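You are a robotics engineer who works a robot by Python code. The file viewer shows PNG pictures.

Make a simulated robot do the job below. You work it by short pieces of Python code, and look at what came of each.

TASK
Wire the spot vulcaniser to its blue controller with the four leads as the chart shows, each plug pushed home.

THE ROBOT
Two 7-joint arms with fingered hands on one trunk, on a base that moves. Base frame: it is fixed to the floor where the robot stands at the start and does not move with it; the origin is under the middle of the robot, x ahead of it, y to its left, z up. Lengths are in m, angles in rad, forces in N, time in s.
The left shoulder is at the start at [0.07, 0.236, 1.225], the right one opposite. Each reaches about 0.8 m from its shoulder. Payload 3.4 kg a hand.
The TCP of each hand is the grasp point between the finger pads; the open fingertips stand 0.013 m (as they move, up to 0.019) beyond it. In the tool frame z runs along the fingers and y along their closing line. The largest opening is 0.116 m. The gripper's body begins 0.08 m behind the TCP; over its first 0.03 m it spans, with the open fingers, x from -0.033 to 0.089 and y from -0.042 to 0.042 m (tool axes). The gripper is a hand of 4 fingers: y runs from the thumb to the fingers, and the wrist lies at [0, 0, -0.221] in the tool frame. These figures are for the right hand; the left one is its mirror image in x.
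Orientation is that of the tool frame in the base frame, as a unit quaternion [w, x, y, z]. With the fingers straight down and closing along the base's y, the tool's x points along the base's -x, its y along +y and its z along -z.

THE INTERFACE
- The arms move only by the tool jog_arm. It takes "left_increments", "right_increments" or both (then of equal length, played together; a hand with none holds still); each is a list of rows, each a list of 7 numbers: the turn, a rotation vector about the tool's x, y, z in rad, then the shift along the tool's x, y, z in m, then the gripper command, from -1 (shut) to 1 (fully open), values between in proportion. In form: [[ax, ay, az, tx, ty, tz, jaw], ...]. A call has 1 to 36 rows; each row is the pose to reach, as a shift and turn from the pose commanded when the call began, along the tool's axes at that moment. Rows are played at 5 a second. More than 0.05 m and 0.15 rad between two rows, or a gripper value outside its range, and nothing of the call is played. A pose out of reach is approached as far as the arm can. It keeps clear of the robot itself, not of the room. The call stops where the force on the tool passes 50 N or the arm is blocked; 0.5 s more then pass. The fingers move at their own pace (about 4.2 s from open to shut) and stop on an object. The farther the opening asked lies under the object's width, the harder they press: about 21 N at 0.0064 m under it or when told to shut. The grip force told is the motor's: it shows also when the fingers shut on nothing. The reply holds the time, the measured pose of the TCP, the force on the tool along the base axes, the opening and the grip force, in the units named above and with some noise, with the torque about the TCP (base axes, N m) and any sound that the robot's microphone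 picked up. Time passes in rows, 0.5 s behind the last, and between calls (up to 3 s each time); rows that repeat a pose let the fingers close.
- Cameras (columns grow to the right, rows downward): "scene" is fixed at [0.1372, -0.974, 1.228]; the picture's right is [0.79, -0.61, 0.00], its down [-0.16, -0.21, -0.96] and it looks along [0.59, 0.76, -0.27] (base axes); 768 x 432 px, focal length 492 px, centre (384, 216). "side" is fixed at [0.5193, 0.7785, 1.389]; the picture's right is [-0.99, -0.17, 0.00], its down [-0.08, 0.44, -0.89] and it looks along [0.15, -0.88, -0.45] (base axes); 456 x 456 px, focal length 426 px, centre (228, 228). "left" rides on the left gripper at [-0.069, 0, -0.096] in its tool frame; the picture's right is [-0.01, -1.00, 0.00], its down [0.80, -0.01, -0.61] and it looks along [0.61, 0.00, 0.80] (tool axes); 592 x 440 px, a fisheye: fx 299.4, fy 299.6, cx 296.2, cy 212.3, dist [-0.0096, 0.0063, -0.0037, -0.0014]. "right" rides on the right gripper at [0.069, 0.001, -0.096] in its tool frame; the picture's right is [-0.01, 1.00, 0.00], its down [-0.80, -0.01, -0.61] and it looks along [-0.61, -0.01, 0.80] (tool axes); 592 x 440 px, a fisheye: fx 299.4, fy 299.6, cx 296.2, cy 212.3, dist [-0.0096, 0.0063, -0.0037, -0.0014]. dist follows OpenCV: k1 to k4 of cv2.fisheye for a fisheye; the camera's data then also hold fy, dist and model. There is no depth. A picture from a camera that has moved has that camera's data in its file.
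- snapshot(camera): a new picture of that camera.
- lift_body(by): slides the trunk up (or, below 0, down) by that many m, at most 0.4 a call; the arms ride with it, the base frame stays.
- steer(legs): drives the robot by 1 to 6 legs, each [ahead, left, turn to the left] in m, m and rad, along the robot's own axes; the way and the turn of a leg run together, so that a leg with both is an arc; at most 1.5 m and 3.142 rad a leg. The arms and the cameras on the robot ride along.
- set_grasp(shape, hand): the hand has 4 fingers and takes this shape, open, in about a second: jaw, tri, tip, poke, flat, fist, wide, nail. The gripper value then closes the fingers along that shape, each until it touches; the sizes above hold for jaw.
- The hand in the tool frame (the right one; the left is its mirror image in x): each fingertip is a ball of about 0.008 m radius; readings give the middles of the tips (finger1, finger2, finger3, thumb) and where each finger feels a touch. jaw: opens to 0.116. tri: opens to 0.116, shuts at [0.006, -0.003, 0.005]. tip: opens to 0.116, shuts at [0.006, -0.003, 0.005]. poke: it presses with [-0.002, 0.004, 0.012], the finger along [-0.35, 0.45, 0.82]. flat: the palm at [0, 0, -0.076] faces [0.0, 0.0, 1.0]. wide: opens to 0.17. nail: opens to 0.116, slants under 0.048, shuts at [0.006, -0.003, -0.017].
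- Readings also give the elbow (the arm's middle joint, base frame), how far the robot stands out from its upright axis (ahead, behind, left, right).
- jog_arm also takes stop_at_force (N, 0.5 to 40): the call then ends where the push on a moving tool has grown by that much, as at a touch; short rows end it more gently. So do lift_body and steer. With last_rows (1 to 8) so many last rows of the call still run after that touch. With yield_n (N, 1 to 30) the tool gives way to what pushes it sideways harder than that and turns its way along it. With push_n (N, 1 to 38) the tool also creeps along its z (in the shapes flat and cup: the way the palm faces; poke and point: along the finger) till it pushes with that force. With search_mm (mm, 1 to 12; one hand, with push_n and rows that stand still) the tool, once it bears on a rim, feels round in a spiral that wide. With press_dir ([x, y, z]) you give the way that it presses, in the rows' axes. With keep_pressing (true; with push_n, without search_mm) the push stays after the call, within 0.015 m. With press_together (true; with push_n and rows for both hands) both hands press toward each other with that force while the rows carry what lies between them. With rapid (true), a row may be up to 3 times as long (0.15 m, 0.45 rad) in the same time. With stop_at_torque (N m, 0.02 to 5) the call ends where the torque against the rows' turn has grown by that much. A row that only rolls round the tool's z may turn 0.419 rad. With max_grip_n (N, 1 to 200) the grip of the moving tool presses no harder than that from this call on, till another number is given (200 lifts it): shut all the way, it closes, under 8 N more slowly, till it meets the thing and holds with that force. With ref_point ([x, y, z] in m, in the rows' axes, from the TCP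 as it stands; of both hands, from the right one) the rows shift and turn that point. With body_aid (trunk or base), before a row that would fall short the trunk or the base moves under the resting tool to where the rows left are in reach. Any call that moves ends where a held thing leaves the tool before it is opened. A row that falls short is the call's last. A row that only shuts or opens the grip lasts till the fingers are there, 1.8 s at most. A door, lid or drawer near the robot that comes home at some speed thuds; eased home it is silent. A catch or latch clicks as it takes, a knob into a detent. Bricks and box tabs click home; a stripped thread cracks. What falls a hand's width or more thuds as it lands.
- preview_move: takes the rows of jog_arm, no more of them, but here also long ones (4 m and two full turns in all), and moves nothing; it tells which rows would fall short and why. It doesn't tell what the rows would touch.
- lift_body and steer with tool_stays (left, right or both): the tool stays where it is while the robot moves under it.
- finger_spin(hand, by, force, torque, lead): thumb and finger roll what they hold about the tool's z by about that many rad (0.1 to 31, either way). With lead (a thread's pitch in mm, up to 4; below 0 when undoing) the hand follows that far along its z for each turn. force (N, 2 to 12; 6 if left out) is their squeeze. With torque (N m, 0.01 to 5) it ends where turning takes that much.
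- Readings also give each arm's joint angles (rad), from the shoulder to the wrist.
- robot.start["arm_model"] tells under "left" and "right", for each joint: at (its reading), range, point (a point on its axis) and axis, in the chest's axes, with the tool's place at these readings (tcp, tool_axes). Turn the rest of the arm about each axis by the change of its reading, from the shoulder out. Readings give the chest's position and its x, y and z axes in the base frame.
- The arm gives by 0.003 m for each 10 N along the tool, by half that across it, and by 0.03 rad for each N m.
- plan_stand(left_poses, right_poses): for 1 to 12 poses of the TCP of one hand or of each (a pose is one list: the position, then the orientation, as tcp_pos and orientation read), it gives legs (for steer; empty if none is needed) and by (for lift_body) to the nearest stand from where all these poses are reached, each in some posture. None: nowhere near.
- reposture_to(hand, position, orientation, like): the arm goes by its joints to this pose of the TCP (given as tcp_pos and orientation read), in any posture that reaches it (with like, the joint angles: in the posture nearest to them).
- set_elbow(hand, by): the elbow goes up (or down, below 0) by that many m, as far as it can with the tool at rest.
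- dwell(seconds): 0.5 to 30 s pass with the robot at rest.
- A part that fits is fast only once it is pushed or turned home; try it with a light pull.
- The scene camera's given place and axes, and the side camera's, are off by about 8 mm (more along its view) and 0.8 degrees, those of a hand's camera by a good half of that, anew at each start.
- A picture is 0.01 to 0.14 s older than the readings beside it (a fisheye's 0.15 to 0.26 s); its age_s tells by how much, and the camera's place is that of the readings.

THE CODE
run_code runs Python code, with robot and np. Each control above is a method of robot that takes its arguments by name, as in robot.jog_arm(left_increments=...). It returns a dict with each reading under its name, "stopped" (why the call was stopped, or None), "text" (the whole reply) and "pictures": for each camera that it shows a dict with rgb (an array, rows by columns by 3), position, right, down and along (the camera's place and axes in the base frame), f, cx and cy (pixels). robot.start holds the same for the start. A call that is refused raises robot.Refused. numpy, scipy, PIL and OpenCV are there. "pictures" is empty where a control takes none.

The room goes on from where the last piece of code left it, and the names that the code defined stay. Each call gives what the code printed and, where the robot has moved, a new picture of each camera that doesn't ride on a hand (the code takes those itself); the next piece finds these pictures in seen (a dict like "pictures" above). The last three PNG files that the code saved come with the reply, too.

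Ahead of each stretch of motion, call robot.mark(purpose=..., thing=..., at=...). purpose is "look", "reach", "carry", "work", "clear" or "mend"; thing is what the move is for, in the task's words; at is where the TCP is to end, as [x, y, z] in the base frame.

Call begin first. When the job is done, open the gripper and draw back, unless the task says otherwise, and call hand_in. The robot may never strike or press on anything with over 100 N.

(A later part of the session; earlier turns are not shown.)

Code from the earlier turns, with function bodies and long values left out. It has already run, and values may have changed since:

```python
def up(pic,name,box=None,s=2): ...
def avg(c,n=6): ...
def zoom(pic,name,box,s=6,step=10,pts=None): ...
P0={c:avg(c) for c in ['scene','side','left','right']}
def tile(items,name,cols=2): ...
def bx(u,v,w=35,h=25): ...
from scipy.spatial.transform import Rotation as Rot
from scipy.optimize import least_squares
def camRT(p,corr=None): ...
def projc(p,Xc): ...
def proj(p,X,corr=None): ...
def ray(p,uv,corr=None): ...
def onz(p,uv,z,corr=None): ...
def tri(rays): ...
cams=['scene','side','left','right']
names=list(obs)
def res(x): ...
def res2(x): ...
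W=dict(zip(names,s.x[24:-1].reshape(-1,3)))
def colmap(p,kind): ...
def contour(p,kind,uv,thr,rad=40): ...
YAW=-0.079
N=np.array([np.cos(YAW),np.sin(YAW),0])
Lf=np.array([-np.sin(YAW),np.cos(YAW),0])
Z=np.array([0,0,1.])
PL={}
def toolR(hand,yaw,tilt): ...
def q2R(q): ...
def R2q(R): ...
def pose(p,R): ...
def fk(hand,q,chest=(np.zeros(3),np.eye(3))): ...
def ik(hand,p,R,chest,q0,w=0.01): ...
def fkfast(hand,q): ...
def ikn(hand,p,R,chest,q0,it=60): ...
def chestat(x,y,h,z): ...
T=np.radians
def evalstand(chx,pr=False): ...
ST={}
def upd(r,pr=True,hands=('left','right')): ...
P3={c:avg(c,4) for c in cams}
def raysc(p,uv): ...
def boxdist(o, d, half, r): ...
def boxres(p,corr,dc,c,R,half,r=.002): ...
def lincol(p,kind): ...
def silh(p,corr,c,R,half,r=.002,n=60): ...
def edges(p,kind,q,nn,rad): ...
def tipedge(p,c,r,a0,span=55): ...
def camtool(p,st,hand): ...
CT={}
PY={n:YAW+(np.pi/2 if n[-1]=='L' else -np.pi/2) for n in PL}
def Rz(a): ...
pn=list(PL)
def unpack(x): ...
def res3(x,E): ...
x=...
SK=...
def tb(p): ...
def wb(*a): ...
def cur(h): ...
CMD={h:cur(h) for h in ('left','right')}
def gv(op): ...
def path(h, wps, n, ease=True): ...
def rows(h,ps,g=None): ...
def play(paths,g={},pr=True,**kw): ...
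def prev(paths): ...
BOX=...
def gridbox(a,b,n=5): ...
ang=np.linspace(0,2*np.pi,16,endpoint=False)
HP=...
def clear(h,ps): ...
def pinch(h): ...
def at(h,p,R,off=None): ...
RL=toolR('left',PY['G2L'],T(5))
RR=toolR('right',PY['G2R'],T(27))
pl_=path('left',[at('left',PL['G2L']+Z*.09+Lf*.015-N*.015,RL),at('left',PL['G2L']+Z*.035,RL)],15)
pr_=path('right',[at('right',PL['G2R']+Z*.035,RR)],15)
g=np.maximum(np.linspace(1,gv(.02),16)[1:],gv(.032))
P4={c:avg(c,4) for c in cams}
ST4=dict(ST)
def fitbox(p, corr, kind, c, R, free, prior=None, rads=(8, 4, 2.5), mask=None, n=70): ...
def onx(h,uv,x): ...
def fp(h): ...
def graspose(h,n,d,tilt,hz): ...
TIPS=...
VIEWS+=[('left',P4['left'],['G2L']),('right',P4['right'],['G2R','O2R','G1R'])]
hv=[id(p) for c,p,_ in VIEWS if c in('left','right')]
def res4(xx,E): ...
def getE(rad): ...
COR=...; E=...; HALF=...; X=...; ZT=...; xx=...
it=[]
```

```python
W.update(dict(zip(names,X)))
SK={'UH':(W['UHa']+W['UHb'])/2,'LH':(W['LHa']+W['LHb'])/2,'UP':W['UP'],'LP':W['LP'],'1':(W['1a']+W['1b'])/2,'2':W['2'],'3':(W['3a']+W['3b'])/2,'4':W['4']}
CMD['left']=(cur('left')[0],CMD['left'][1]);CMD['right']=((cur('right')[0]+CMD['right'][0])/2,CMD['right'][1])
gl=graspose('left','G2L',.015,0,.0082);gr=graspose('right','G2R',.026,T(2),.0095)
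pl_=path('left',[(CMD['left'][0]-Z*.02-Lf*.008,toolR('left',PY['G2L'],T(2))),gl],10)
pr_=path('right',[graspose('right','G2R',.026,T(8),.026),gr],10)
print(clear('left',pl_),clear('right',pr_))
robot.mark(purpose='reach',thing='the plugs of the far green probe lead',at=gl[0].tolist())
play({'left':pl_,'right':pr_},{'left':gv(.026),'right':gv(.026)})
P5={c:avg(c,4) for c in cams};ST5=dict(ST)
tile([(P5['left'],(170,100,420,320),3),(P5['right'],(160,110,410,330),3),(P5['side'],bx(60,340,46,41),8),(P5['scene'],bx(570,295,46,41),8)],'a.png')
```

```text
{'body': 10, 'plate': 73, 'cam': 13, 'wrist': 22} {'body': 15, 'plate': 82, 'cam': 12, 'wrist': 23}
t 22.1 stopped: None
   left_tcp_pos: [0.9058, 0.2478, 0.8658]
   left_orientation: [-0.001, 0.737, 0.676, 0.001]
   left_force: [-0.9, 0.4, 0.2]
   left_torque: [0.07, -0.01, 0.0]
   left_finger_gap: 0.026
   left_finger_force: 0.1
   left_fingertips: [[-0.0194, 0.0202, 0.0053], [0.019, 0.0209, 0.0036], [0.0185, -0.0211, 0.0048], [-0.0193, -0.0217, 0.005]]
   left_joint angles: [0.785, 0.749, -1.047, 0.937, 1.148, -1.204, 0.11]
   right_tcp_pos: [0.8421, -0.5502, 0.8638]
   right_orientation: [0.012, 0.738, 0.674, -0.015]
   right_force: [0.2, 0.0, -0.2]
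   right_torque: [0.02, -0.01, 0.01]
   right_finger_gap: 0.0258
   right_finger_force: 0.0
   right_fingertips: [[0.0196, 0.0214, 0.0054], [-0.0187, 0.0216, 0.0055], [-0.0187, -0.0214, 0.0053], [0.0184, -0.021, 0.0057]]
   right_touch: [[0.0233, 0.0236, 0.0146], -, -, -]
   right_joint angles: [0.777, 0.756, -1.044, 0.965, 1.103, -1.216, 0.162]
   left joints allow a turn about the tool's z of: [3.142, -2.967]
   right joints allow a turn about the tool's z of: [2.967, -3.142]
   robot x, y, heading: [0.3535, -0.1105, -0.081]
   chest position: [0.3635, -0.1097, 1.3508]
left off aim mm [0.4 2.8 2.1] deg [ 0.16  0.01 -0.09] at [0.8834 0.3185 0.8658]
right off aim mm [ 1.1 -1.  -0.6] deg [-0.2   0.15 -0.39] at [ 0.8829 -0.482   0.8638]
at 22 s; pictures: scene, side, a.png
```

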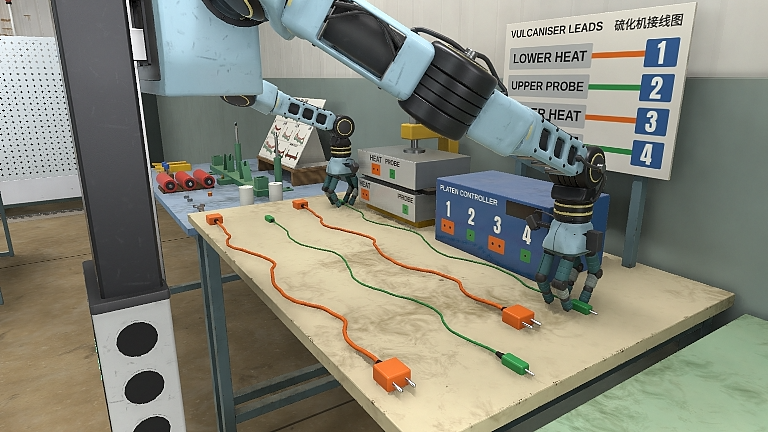

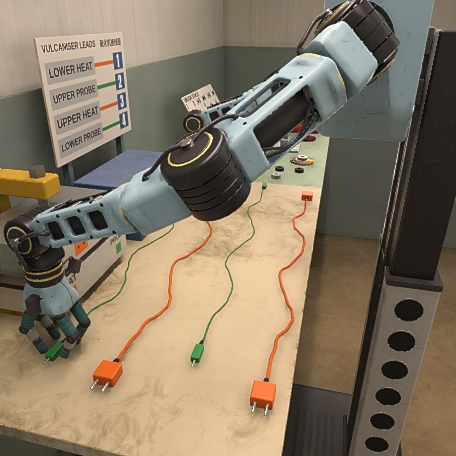

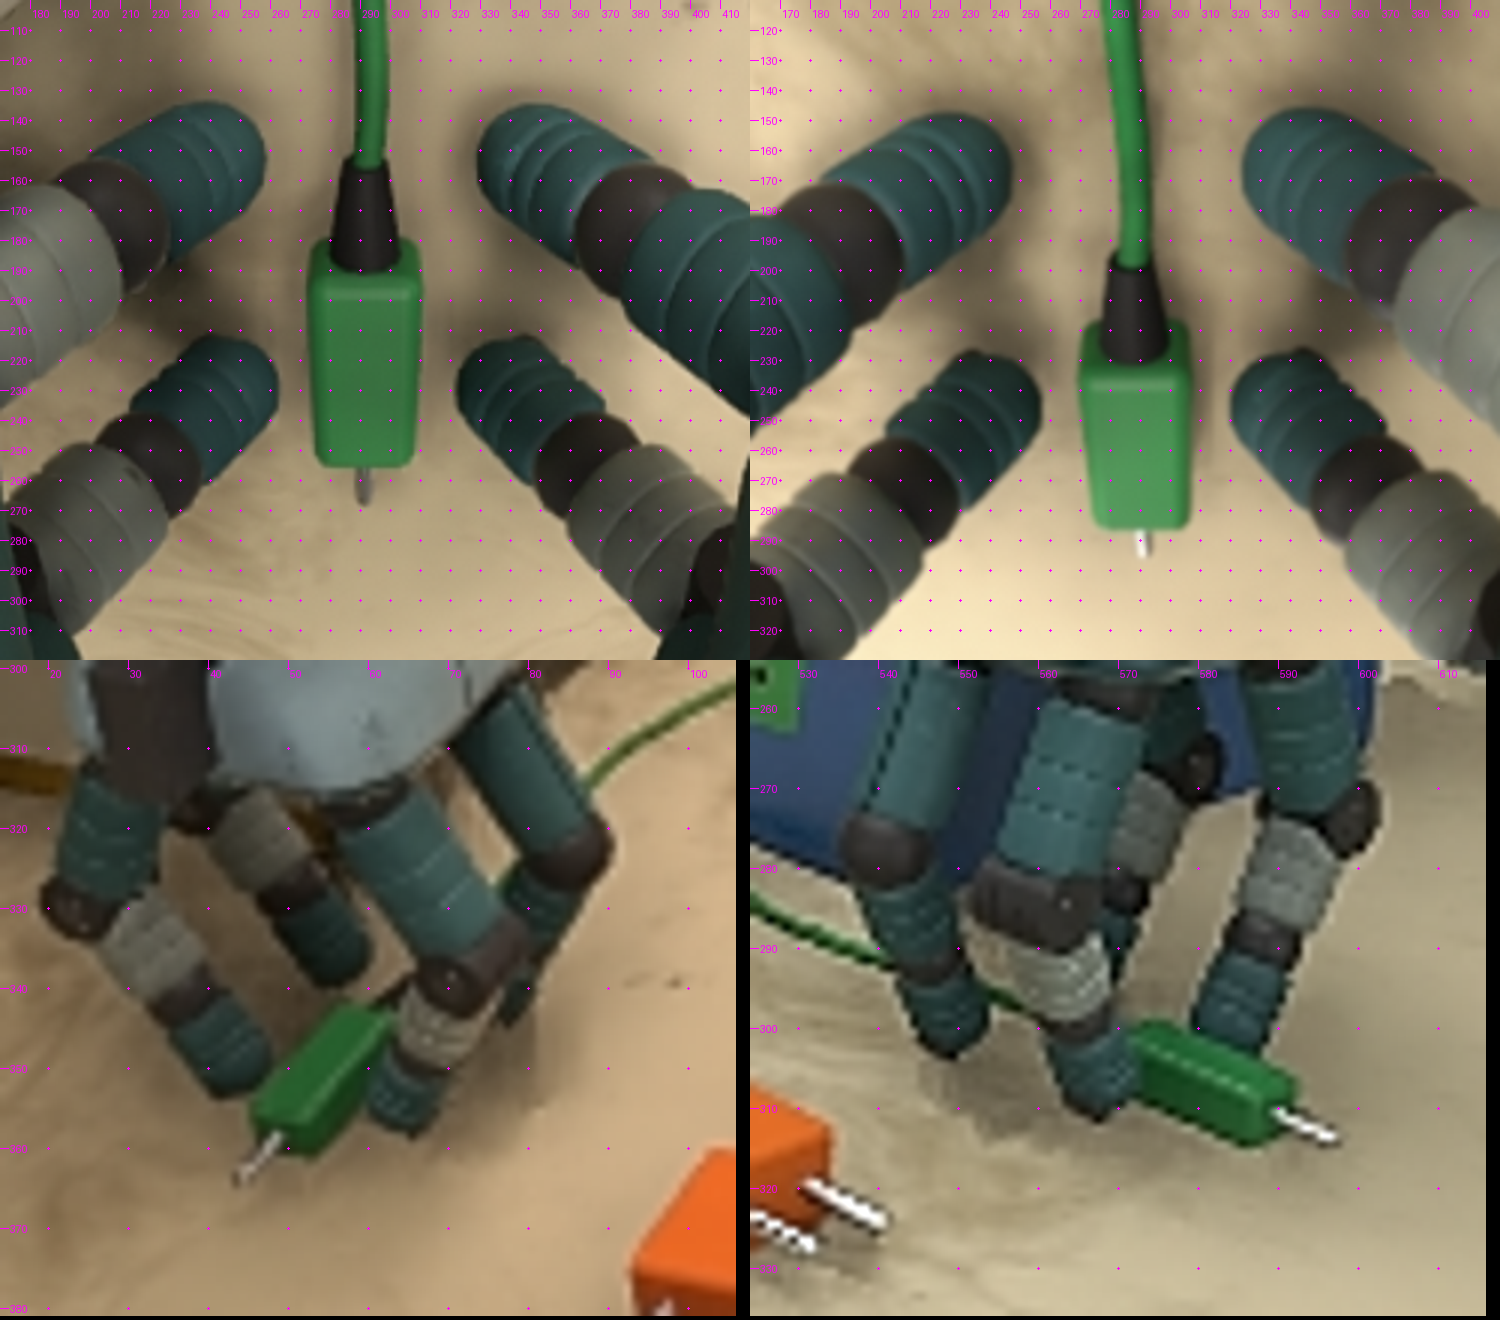

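```python
def tcpcam(h,p):
    Rc,t=camRT(p);Rt,tt=camRT(CT[h]);R=Rc@Rt.T;return t-R@tt,R
for h in ('left','right'): print(tb(tcpcam(h,P5[h])[0]),tb(cur(h)[0]),tb(CMD[h][0]))
gl=graspose('left','G2L',.016,0,.0072);gr=graspose('right','G2R',.026,T(1),.0088)
robot.mark(purpose='reach',thing='the plugs of the far green probe lead',at=gl[0].tolist())
play({'left':[gl]*3,'right':[gr]*3},{'left':[gv(.021),gv(.008),gv(.008)],'right':[gv(.021),gv(.008),gv(.008)]})
P6={c:avg(c,4) for c in cams};ST6=dict(ST)
tile([(P6['left'],(170,100,420,320),3),(P6['right'],(160,110,410,330),3),(P6['side'],bx(60,340,46,41),8),(P6['scene'],bx(570,295,46,41),8)],'a.png')
```

```text
[0.8831 0.3174 0.863 ] [0.8834 0.3185 0.8658] [0.883  0.3157 0.8637]
[ 0.8822 -0.4825  0.8633] [ 0.8829 -0.482   0.8638] [ 0.8818 -0.481   0.8644]
t 23.6 stopped: None
   left_tcp_pos: [0.9067, 0.2472, 0.8634]
   left_orientation: [-0.001, 0.737, 0.676, 0.001]
   left_force: [-0.3, 1.2, -0.5]
   left_mean force: [-0.05, -0.03, 0.16]
   left_torque: [0.01, 0.02, -0.01]
   left_finger_gap: 0.0118
   left_finger_force: 11.8
   left_fingertips: [[-0.0186, 0.0066, 0.0026], [0.0195, 0.0136, 0.0037], [0.0192, -0.0127, 0.0036], [-0.019, -0.0086, 0.003]]
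   left_touch: [[-0.0146, 0.0017, 0.0037], [0.0192, 0.0077, 0.0041], [0.018, -0.0088, 0.0036], [-0.0146, -0.0028, 0.005]]
   left_joint angles: [0.787, 0.744, -1.047, 0.93, 1.147, -1.203, 0.11]
   right_tcp_pos: [0.8418, -0.5507, 0.8642]
   right_orientation: [0.006, 0.738, 0.675, -0.008]
   right_force: [-0.1, 0.7, 0.1]
   right_mean force: [-0.03, -0.23, 0.16]
   right_torque: [-0.05, -0.01, -0.02]
   right_finger_gap: 0.0135
   right_finger_force: 20.3
   right_fingertips: [[0.019, 0.0037, -0.0002], [-0.0191, 0.0114, 0.0028], [-0.0196, -0.0135, 0.003], [0.0186, -0.0071, 0.0015]]
   right_touch: [-, [-0.0188, 0.0074, 0.0026], [-0.0184, -0.0073, 0.0032], -]
   right_joint angles: [0.773, 0.756, -1.033, 0.955, 1.122, -1.21, 0.14]
   left joints allow a turn about the tool's z of: [3.142, -2.967]
   right joints allow a turn about the tool's z of: [2.967, -3.142]
   robot x, y, heading: [0.3535, -0.1105, -0.081]
   chest position: [0.3633, -0.1096, 1.3508]
left off aim mm [1.4 3.2 0.7] deg [ 0.16  0.01 -0.09] at [0.8844 0.318  0.8634]
right off aim mm [ 0.8 -1.5  0.2] deg [-0.14  0.11 -0.3 ] at [ 0.8826 -0.4825  0.8642]
at 24 s; pictures: scene, side, a.png
```

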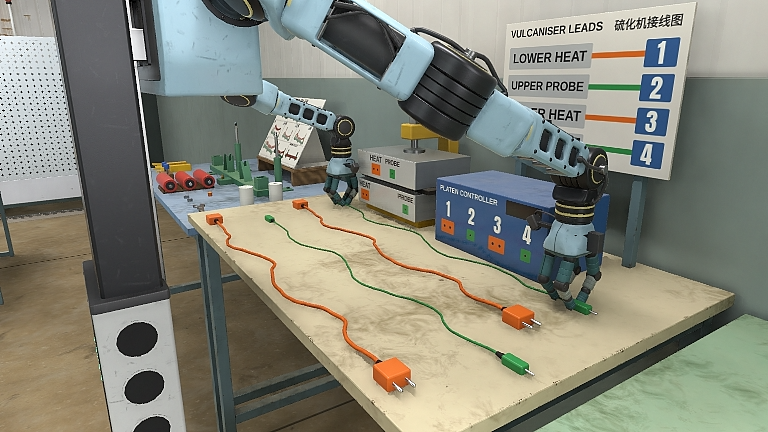

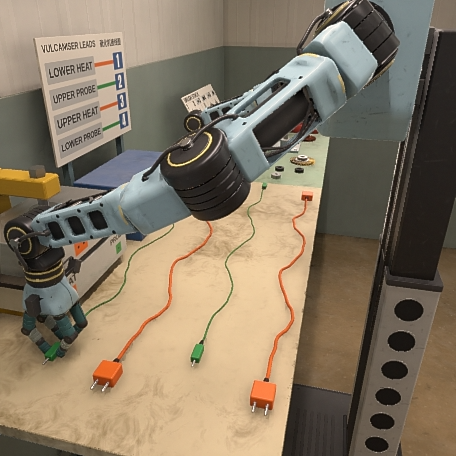

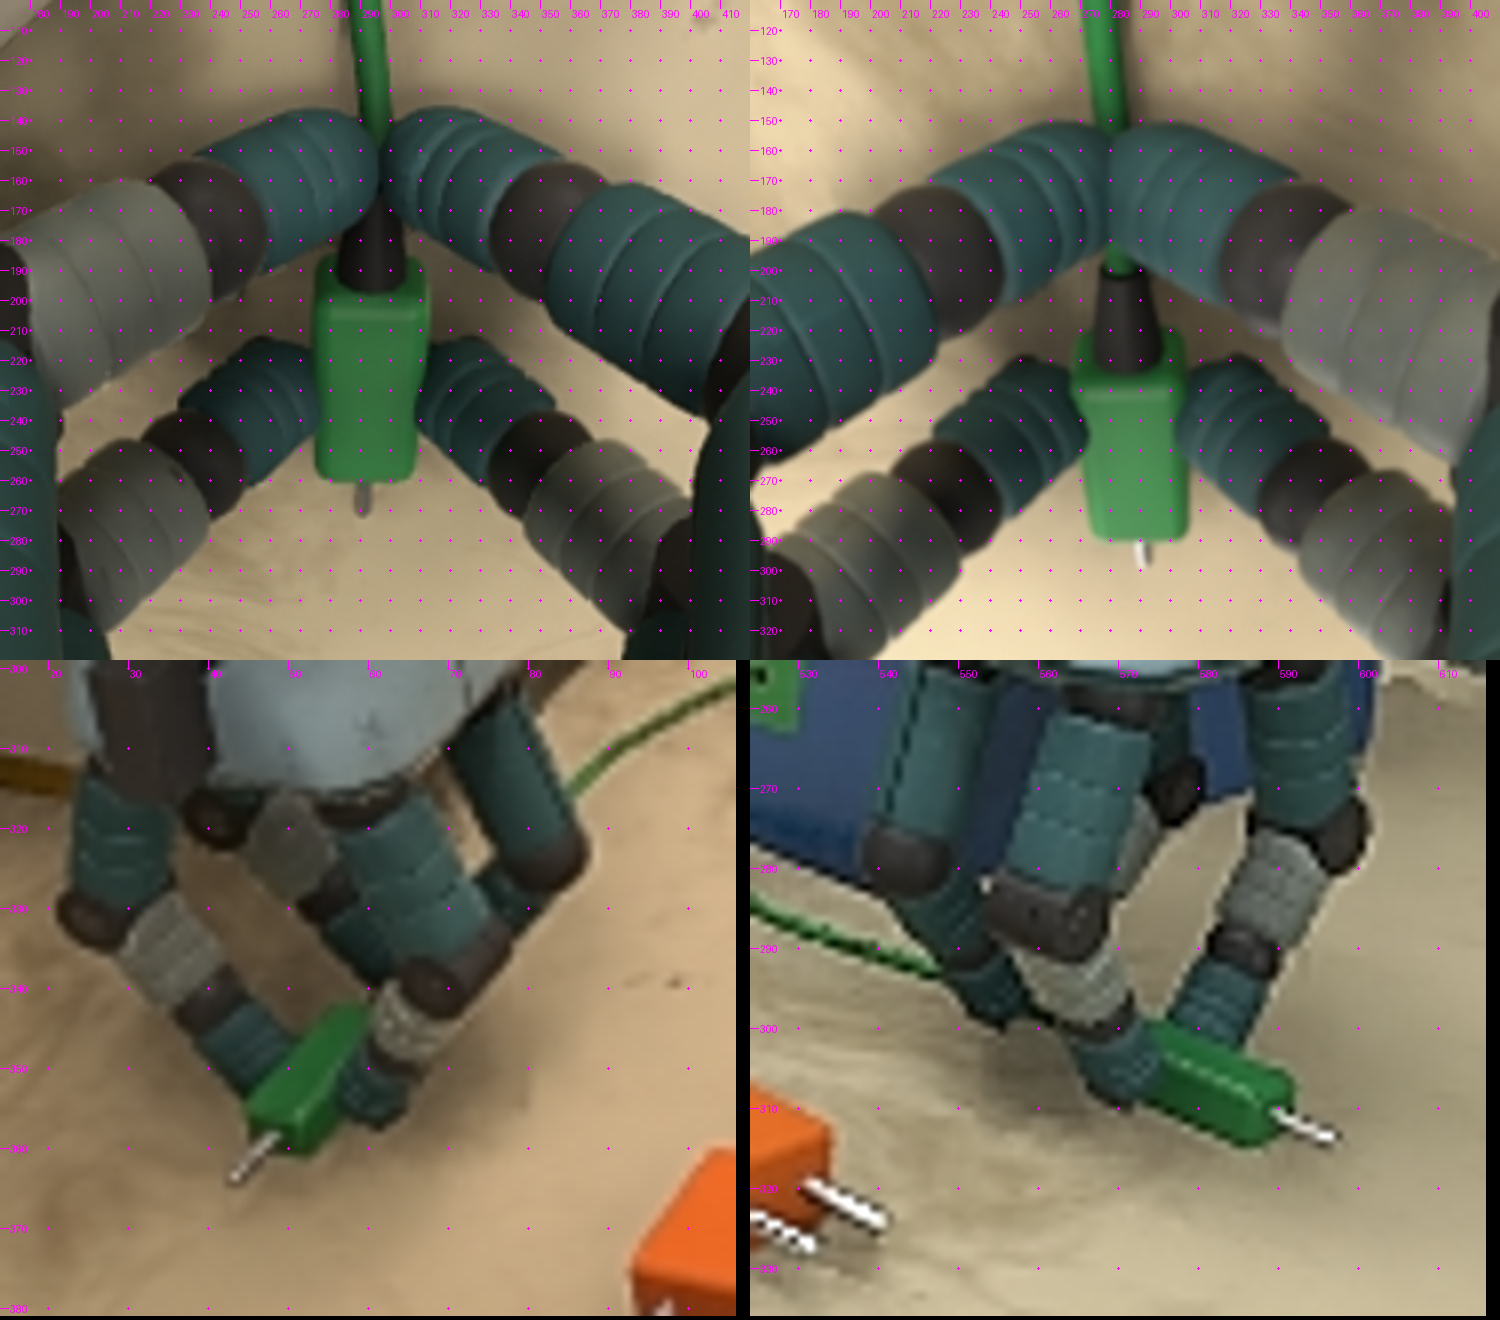

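```python
for n,c,uv in [('G2R','scene',(597.5,314.2)),('G1R','scene',(534.5,375.3)),('G2L','side',(43.8,364.2)),('O1R','scene',(402.5,391.2)),('O1R','scene',(415.3,386.5)),('O2L','side',(90.8,389.3)),('O2L','side',(102,391.7))]:
    print(n,(onz(P0[c],uv,PL[n][2],COR[c])-PL[n])@Rz(PY[n]))
def pz(h,d,l,z,yaw,tilt): return at(h,wb(d,l,z),toolR(h,YAW+T(yaw),T(tilt)),fp(h))
CMD['left']=(CMD['left'][0]+wb(.0005,.002,0),CMD['left'][1]);CMD['right']=(CMD['right'][0]+wb(.0006,-.0012,-.0004),CMD['right'][1])
pl_=path('left',[pz('left',.874,.336,.88,90,0),pz('left',.79,.27,.945,55,0),pz('left',.80,.13,.98,12,0),pz('left',.85,.090,.984,0,0)],24)
pr_=path('right',[pz('right',.877,-.5,.882,-90,1),pz('right',.80,-.42,.91,-55,1),pz('right',.80,-.26,.905,-12,2),pz('right',.84,-.212,.8995,0,2)],24)
print(clear('left',pl_),clear('right',pr_));prev({'left':pl_,'right':pr_})
robot.mark(purpose='carry',thing='the green lead, to upper probe and socket 2',at=pl_[-1][0].tolist())
play({'left':pl_,'right':pr_},{'left':gv(.004)})
P7={c:avg(c,4) for c in cams};ST7=dict(ST)
tile([(P7['left'],(170,130,420,380),3),(P7['right'],(160,130,410,380),3),(P7['side'],bx(115,220,46,41),8),(P7['scene'],bx(450,235,46,41),8)],'a.png')
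```

```text
G2R [0.0325 0.0004 0.    ]
G1R [0.032  0.0002 0.    ]
G2L [ 0.0328 -0.0002  0.    ]
O1R [ 0.036  -0.0081  0.    ]
O1R [0.0369 0.0102 0.    ]
O2L [ 0.0382 -0.0092  0.    ]
O2L [0.038  0.0101 0.    ]
{'body': 12, 'plate': 64, 'cam': 15, 'wrist': 24} {'body': 29, 'plate': 41, 'cam': 14, 'wrist': 44}
every row is in reach
left fingertips at the last pose, as now bent (base frame): [[0.816, 0.019, 0.987], [0.853, 0.01, 0.985], [0.855, 0.036, 0.985], [0.817, 0.035, 0.986]]
right fingertips at the last pose, as now bent (base frame): [[0.783, -0.269, 0.903], [0.822, -0.263, 0.902], [0.819, -0.289, 0.901], [0.782, -0.28, 0.902]]
t 26.6 stopped: stopped in row 10 (right hand): the held thing left the tool; the commanded pose is now the measured one
   left_tcp_pos: [0.8078, 0.2099, 0.9417]
   left_orientation: [-0.002, 0.869, 0.495, -0.001]
   left_force: [0.1, 0.2, 0.3]
   left_torque: [-0.01, 0.0, 0.01]
   left_finger_gap: 0.0101
   left_finger_force: 21.5
   left_fingertips: [[-0.0194, 0.006, 0.0021], [0.0195, 0.0136, 0.0037], [0.0192, -0.0127, 0.0036], [-0.019, -0.0079, 0.0027]]
   left_touch: [[-0.0149, 0.0023, 0.0037], [0.0196, 0.0078, 0.0032], [0.018, -0.0081, 0.004], [-0.0147, -0.0038, 0.0053]]
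   left_joint angles: [0.672, 1.182, -1.077, 1.752, 1.192, -1.285, 0.084]
   right_tcp_pos: [0.7629, -0.486, 0.9123]
   right_orientation: [0.006, 0.564, 0.826, -0.006]
   right_force: [0.3, -0.1, -0.2]
   right_torque: [-0.01, -0.03, -0.03]
   right_finger_gap: 0.009
   right_finger_force: 0.1
   right_fingertips: [[0.0188, 0.0121, 0.0052], [-0.0199, 0.014, 0.0047], [-0.0198, -0.014, 0.005], [0.0195, -0.0124, 0.0047]]
   right_touch: [-, [-0.0192, 0.0073, 0.0053], [-0.0191, -0.0071, 0.0058], -]
   right_joint angles: [0.663, 1.094, -1.107, 1.67, 1.122, -1.253, 0.105]
   left joints allow a turn about the tool's z of: [3.142, -2.967]
   right joints allow a turn about the tool's z of: [2.967, -3.142]
   robot x, y, heading: [0.3535, -0.1105, -0.081]
   chest position: [0.3629, -0.1096, 1.3506]
   stopped in row 10 (right hand): the held thing left the tool; the commanded pose is now the measured one
left off aim mm [-42.3 183.  -47.3] deg [ 0.24  0.13 63.86] at [0.7887 0.273  0.9417]
right off aim mm [ -22.  -212.3    8.5] deg [  0.42   1.03 -64.13] at [ 0.7989 -0.4243  0.9123]
at 27 s; pictures: scene, side, a.png
```

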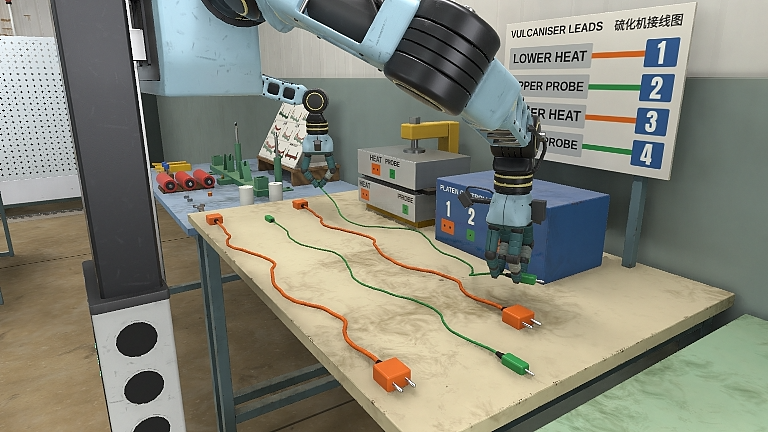

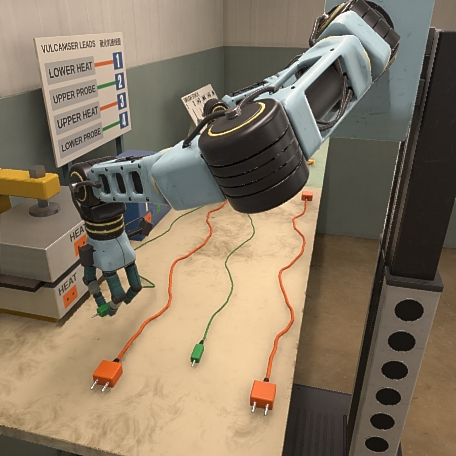

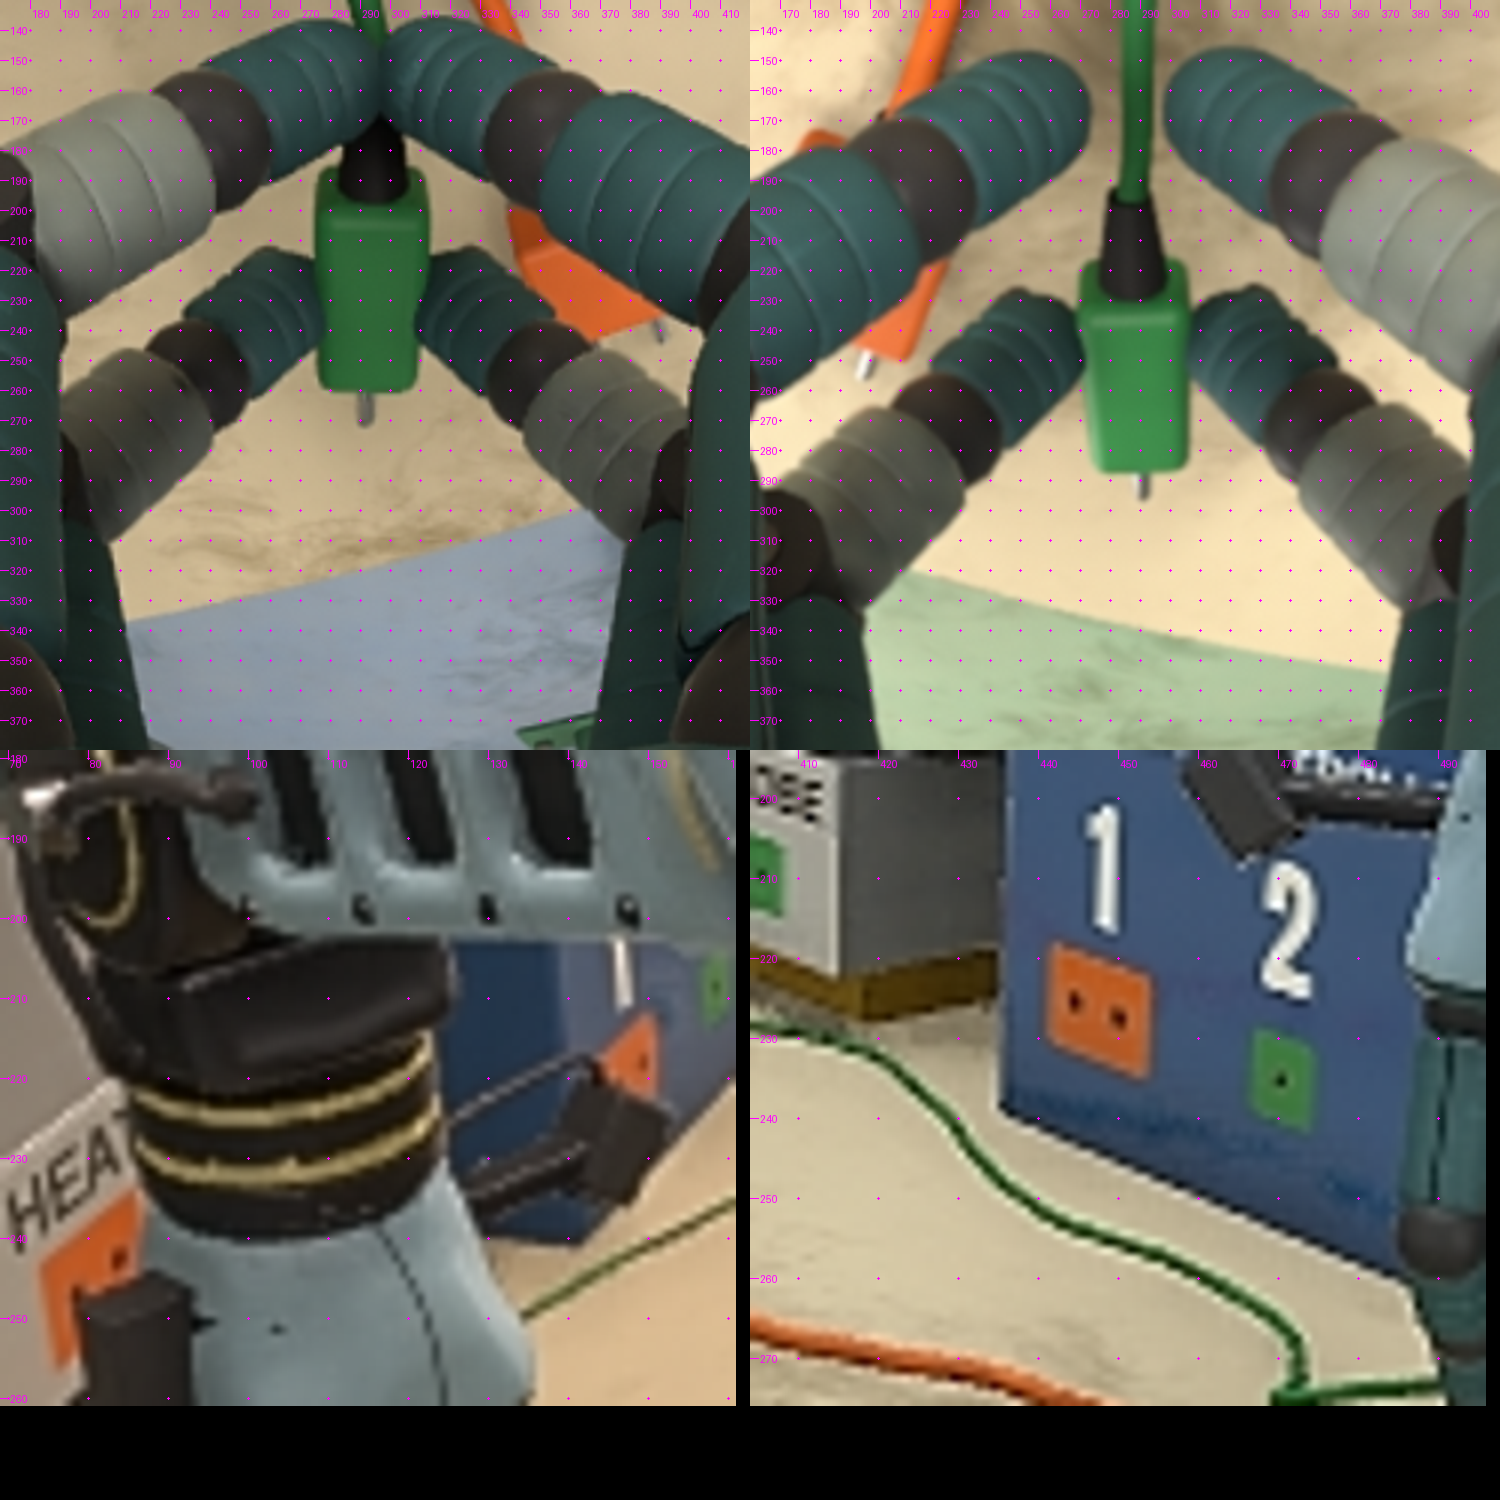

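```python
robot.mark(purpose='mend',thing='the grip on the green plugs',at=CMD['right'][0].tolist())
play({'left':[CMD['left']]*2,'right':[CMD['right']]*2},{'left':-1,'right':-1})
P7={c:avg(c,2) for c in cams};ST7=dict(ST)
tile([(P7['left'],(170,130,420,380),3),(P7['right'],(160,130,410,380),3),(P7['side'],bx(105,300,46,41),8),(P7['scene'],bx(515,270,46,41),8)],'a.png')
```

```text
t 27.9 stopped: None
   left_tcp_pos: [0.8073, 0.2097, 0.9422]
   left_orientation: [-0.001, 0.869, 0.495, -0.002]
   left_force: [0.8, -0.2, -0.1]
   left_mean force: [-0.19, 0.23, -0.33]
   left_torque: [-0.02, 0.03, 0.01]
   left_finger_gap: 0.0101
   left_finger_force: 20.9
   left_fingertips: [[-0.0194, 0.006, 0.0021], [0.0195, 0.0136, 0.0037], [0.0192, -0.0127, 0.0036], [-0.019, -0.0079, 0.0027]]
   left_touch: [[-0.0153, 0.0027, 0.0041], [0.0192, 0.0085, 0.0032], [0.0184, -0.0074, 0.0033], [-0.0152, -0.004, 0.0046]]
   left_joint angles: [0.672, 1.182, -1.075, 1.752, 1.194, -1.286, 0.084]
   right_tcp_pos: [0.7626, -0.486, 0.9124]
   right_orientation: [0.006, 0.564, 0.826, -0.006]
   right_force: [0.1, 1.0, -0.1]
   right_mean force: [0.09, -0.22, 0.16]
   right_torque: [-0.02, -0.01, -0.01]
   right_finger_gap: 0.0
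   right_finger_force: 20.8
   right_fingertips: [[0.019, 0.0068, 0.006], [-0.0189, 0.0114, 0.0049], [-0.0198, -0.014, 0.005], [0.019, -0.0045, 0.0047]]
   right_touch: [-, [-0.0191, 0.0067, 0.0046], [-0.0192, -0.0088, 0.0044], -]
   right_joint angles: [0.663, 1.094, -1.105, 1.67, 1.122, -1.253, 0.105]
   left joints allow a turn about the tool's z of: [3.142, -2.967]
   right joints allow a turn about the tool's z of: [2.967, -3.142]
   robot x, y, heading: [0.3535, -0.1105, -0.081]
   chest position: [0.3622, -0.1106, 1.3497]
left off aim mm [-0.5 -0.2  0.5] deg [-0.16  0.03  0.  ] at [0.7882 0.2728 0.9422]
right off aim mm [-0.3 -0.   0.1] deg [0. 0. 0.] at [ 0.7986 -0.4243  0.9124]
at 28 s; pictures: scene, side, a.png
```

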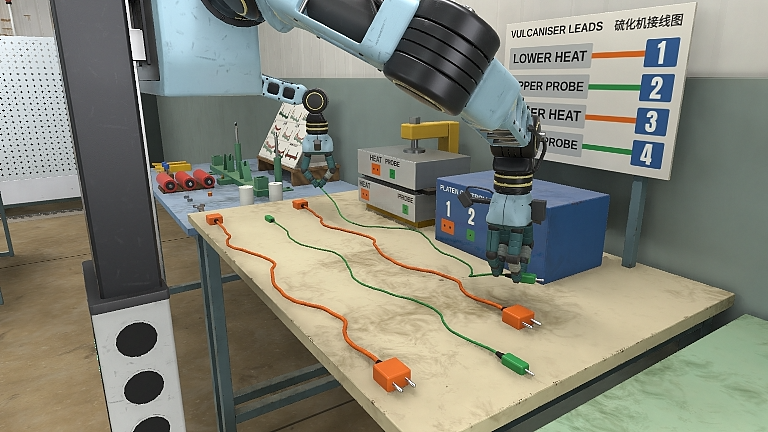

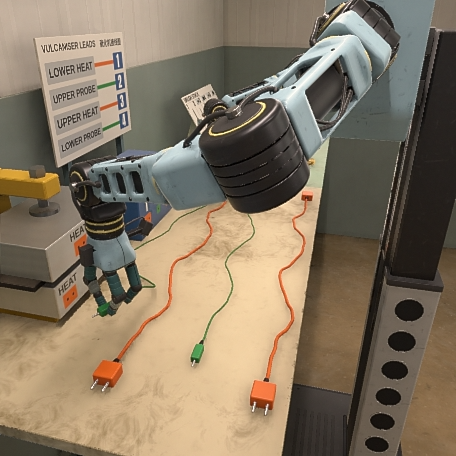

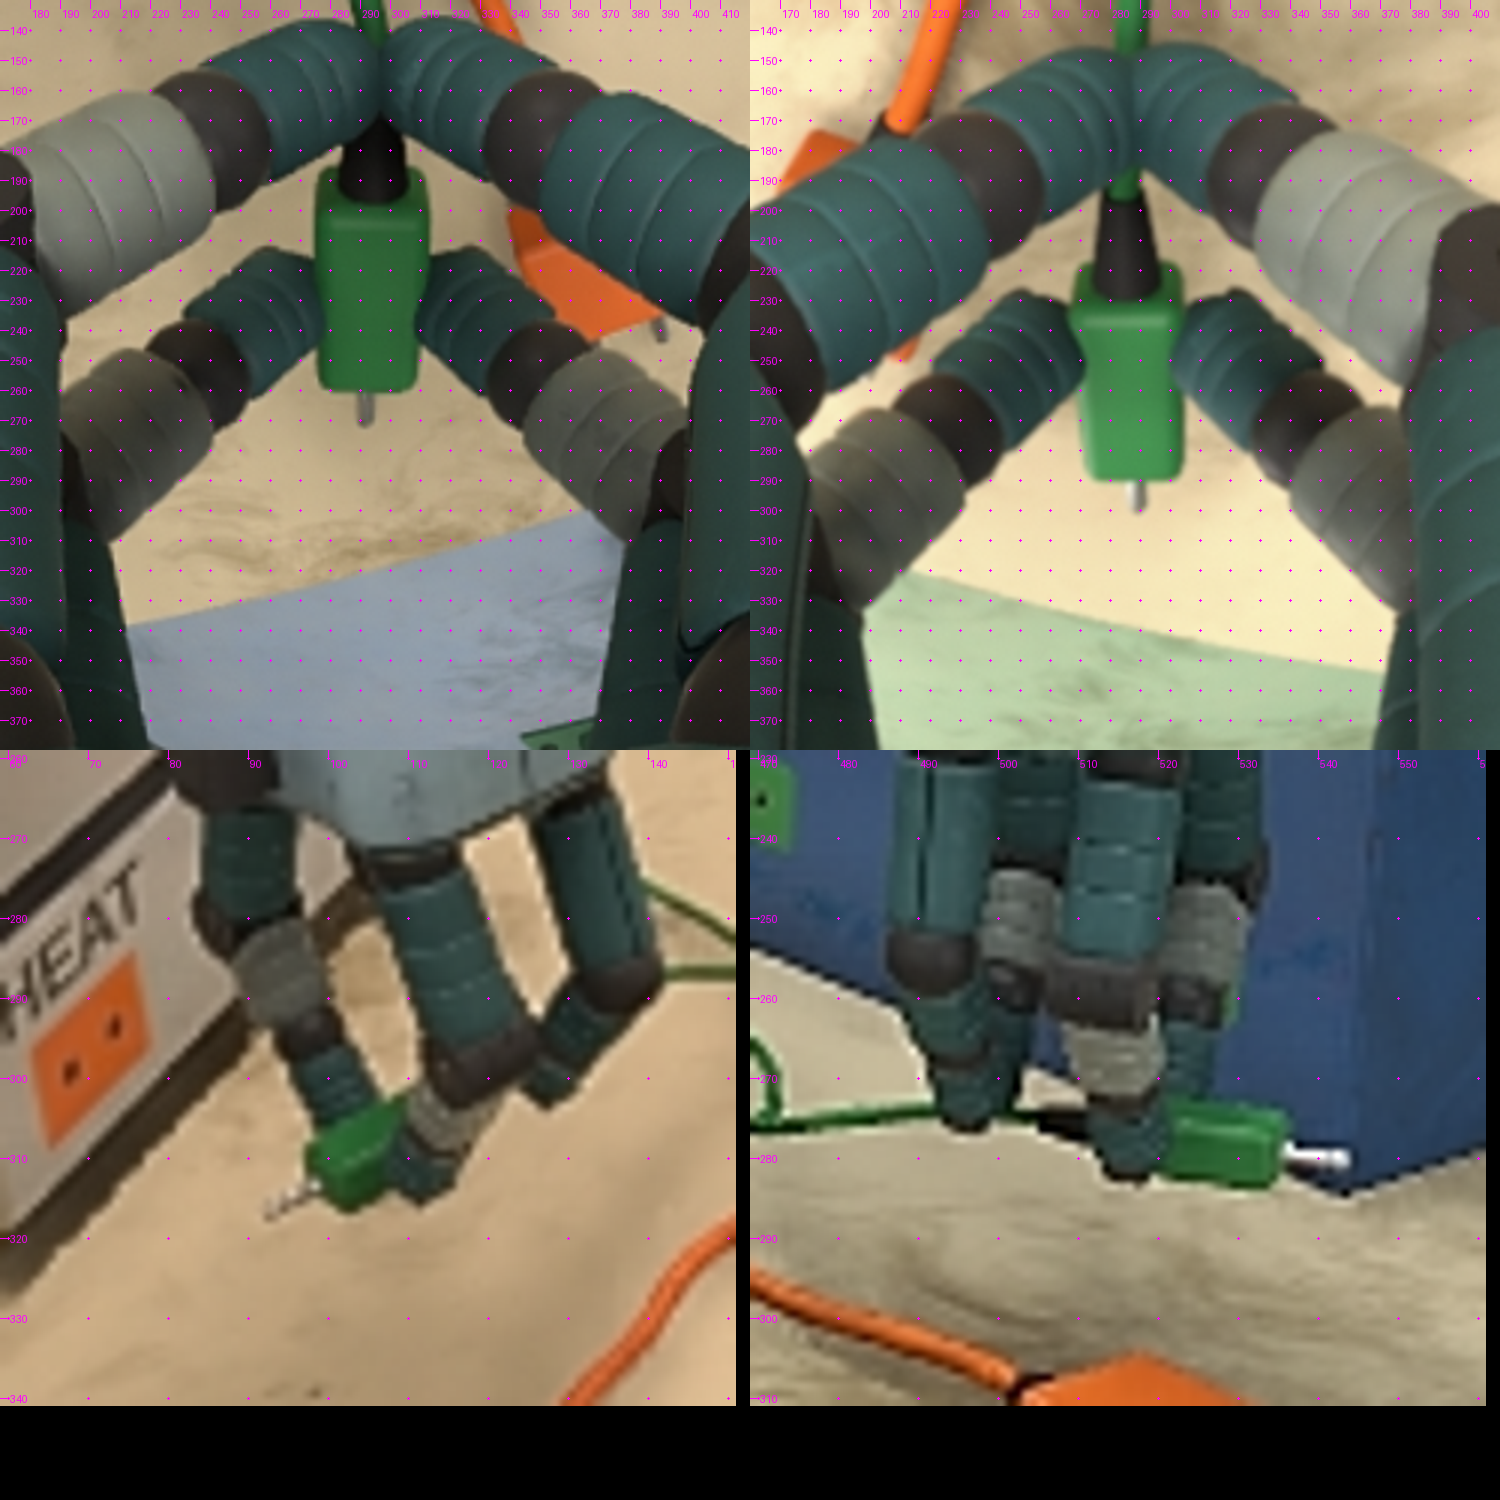

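```python
pl_=path('left',[pz('left',.795,.15,.978,18,0),pz('left',.85,.090,.984,0,0)],16)
pr_=path('right',[pz('right',.79,-.28,.906,-18,2),pz('right',.84,-.212,.8985,0,2)],16)
robot.mark(purpose='carry',thing='the green lead, to upper probe and socket 2',at=pl_[-1][0].tolist())
play({'left':pl_,'right':pr_})
P8={c:avg(c,4) for c in cams};ST8=dict(ST)
tile([(P8['left'],(220,170,370,360),5),(P8['right'],(215,190,365,380),5)],'a.png')
tile([(P8['side'],bx(125,220,46,41),8),(P8['scene'],bx(450,235,46,41),8),(P8['side'],bx(175,210,46,41),8),(P8['scene'],bx(375,170,46,41),8)],'b.png')
```

```text
t 31.7 stopped: None
   left_tcp_pos: [0.834, 0.0258, 0.9888]
   left_orientation: [0.0, 0.999, -0.04, 0.001]
   left_force: [0.9, 0.4, -0.5]
   left_torque: [0.0, -0.02, -0.02]
   left_finger_gap: 0.01
   left_finger_force: 21.1
   left_fingertips: [[-0.0194, 0.006, 0.0021], [0.0195, 0.0136, 0.0037], [0.0192, -0.0127, 0.0036], [-0.019, -0.0079, 0.0027]]
   left_touch: [[-0.0152, 0.0016, 0.0036], [0.0193, 0.0074, 0.004], [0.0187, -0.0081, 0.0034], [-0.0149, -0.0037, 0.0046]]
   left_joint angles: [0.925, 0.719, -1.19, 1.728, 1.093, -1.567, -0.658]
   right_tcp_pos: [0.8005, -0.2771, 0.9022]
   right_orientation: [0.017, 0.039, 0.999, -0.001]
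   right_force: [-0.4, 0.0, -0.9]
   right_torque: [0.01, -0.01, -0.01]
   right_finger_gap: 0.0
   right_finger_force: 20.9
   right_fingertips: [[0.019, 0.0068, 0.006], [-0.0189, 0.0114, 0.0049], [-0.0198, -0.014, 0.005], [0.0192, -0.004, 0.0049]]
   right_touch: [-, [-0.0193, 0.0077, 0.005], [-0.019, -0.0092, 0.0052], -]
   right_joint angles: [0.831, 0.585, -1.312, 1.583, 0.93, -1.386, -0.599]
   left joints allow a turn about the tool's z of: [2.443, -4.189]
   right joints allow a turn about the tool's z of: [4.363, -2.443]
   robot x, y, heading: [0.3534, -0.1105, -0.081]
   chest position: [0.3626, -0.1098, 1.349]
left off aim mm [-1.6  1.5 -0.2] deg [ 0.   -0.11 -0.06] at [0.8294 0.0915 0.9888]
right off aim mm [-1.  -1.1 -0.6] deg [-0.04  0.05  0.05] at [ 0.8199 -0.2131  0.9022]
at 32 s; pictures: scene, side, a.png, b.png
```

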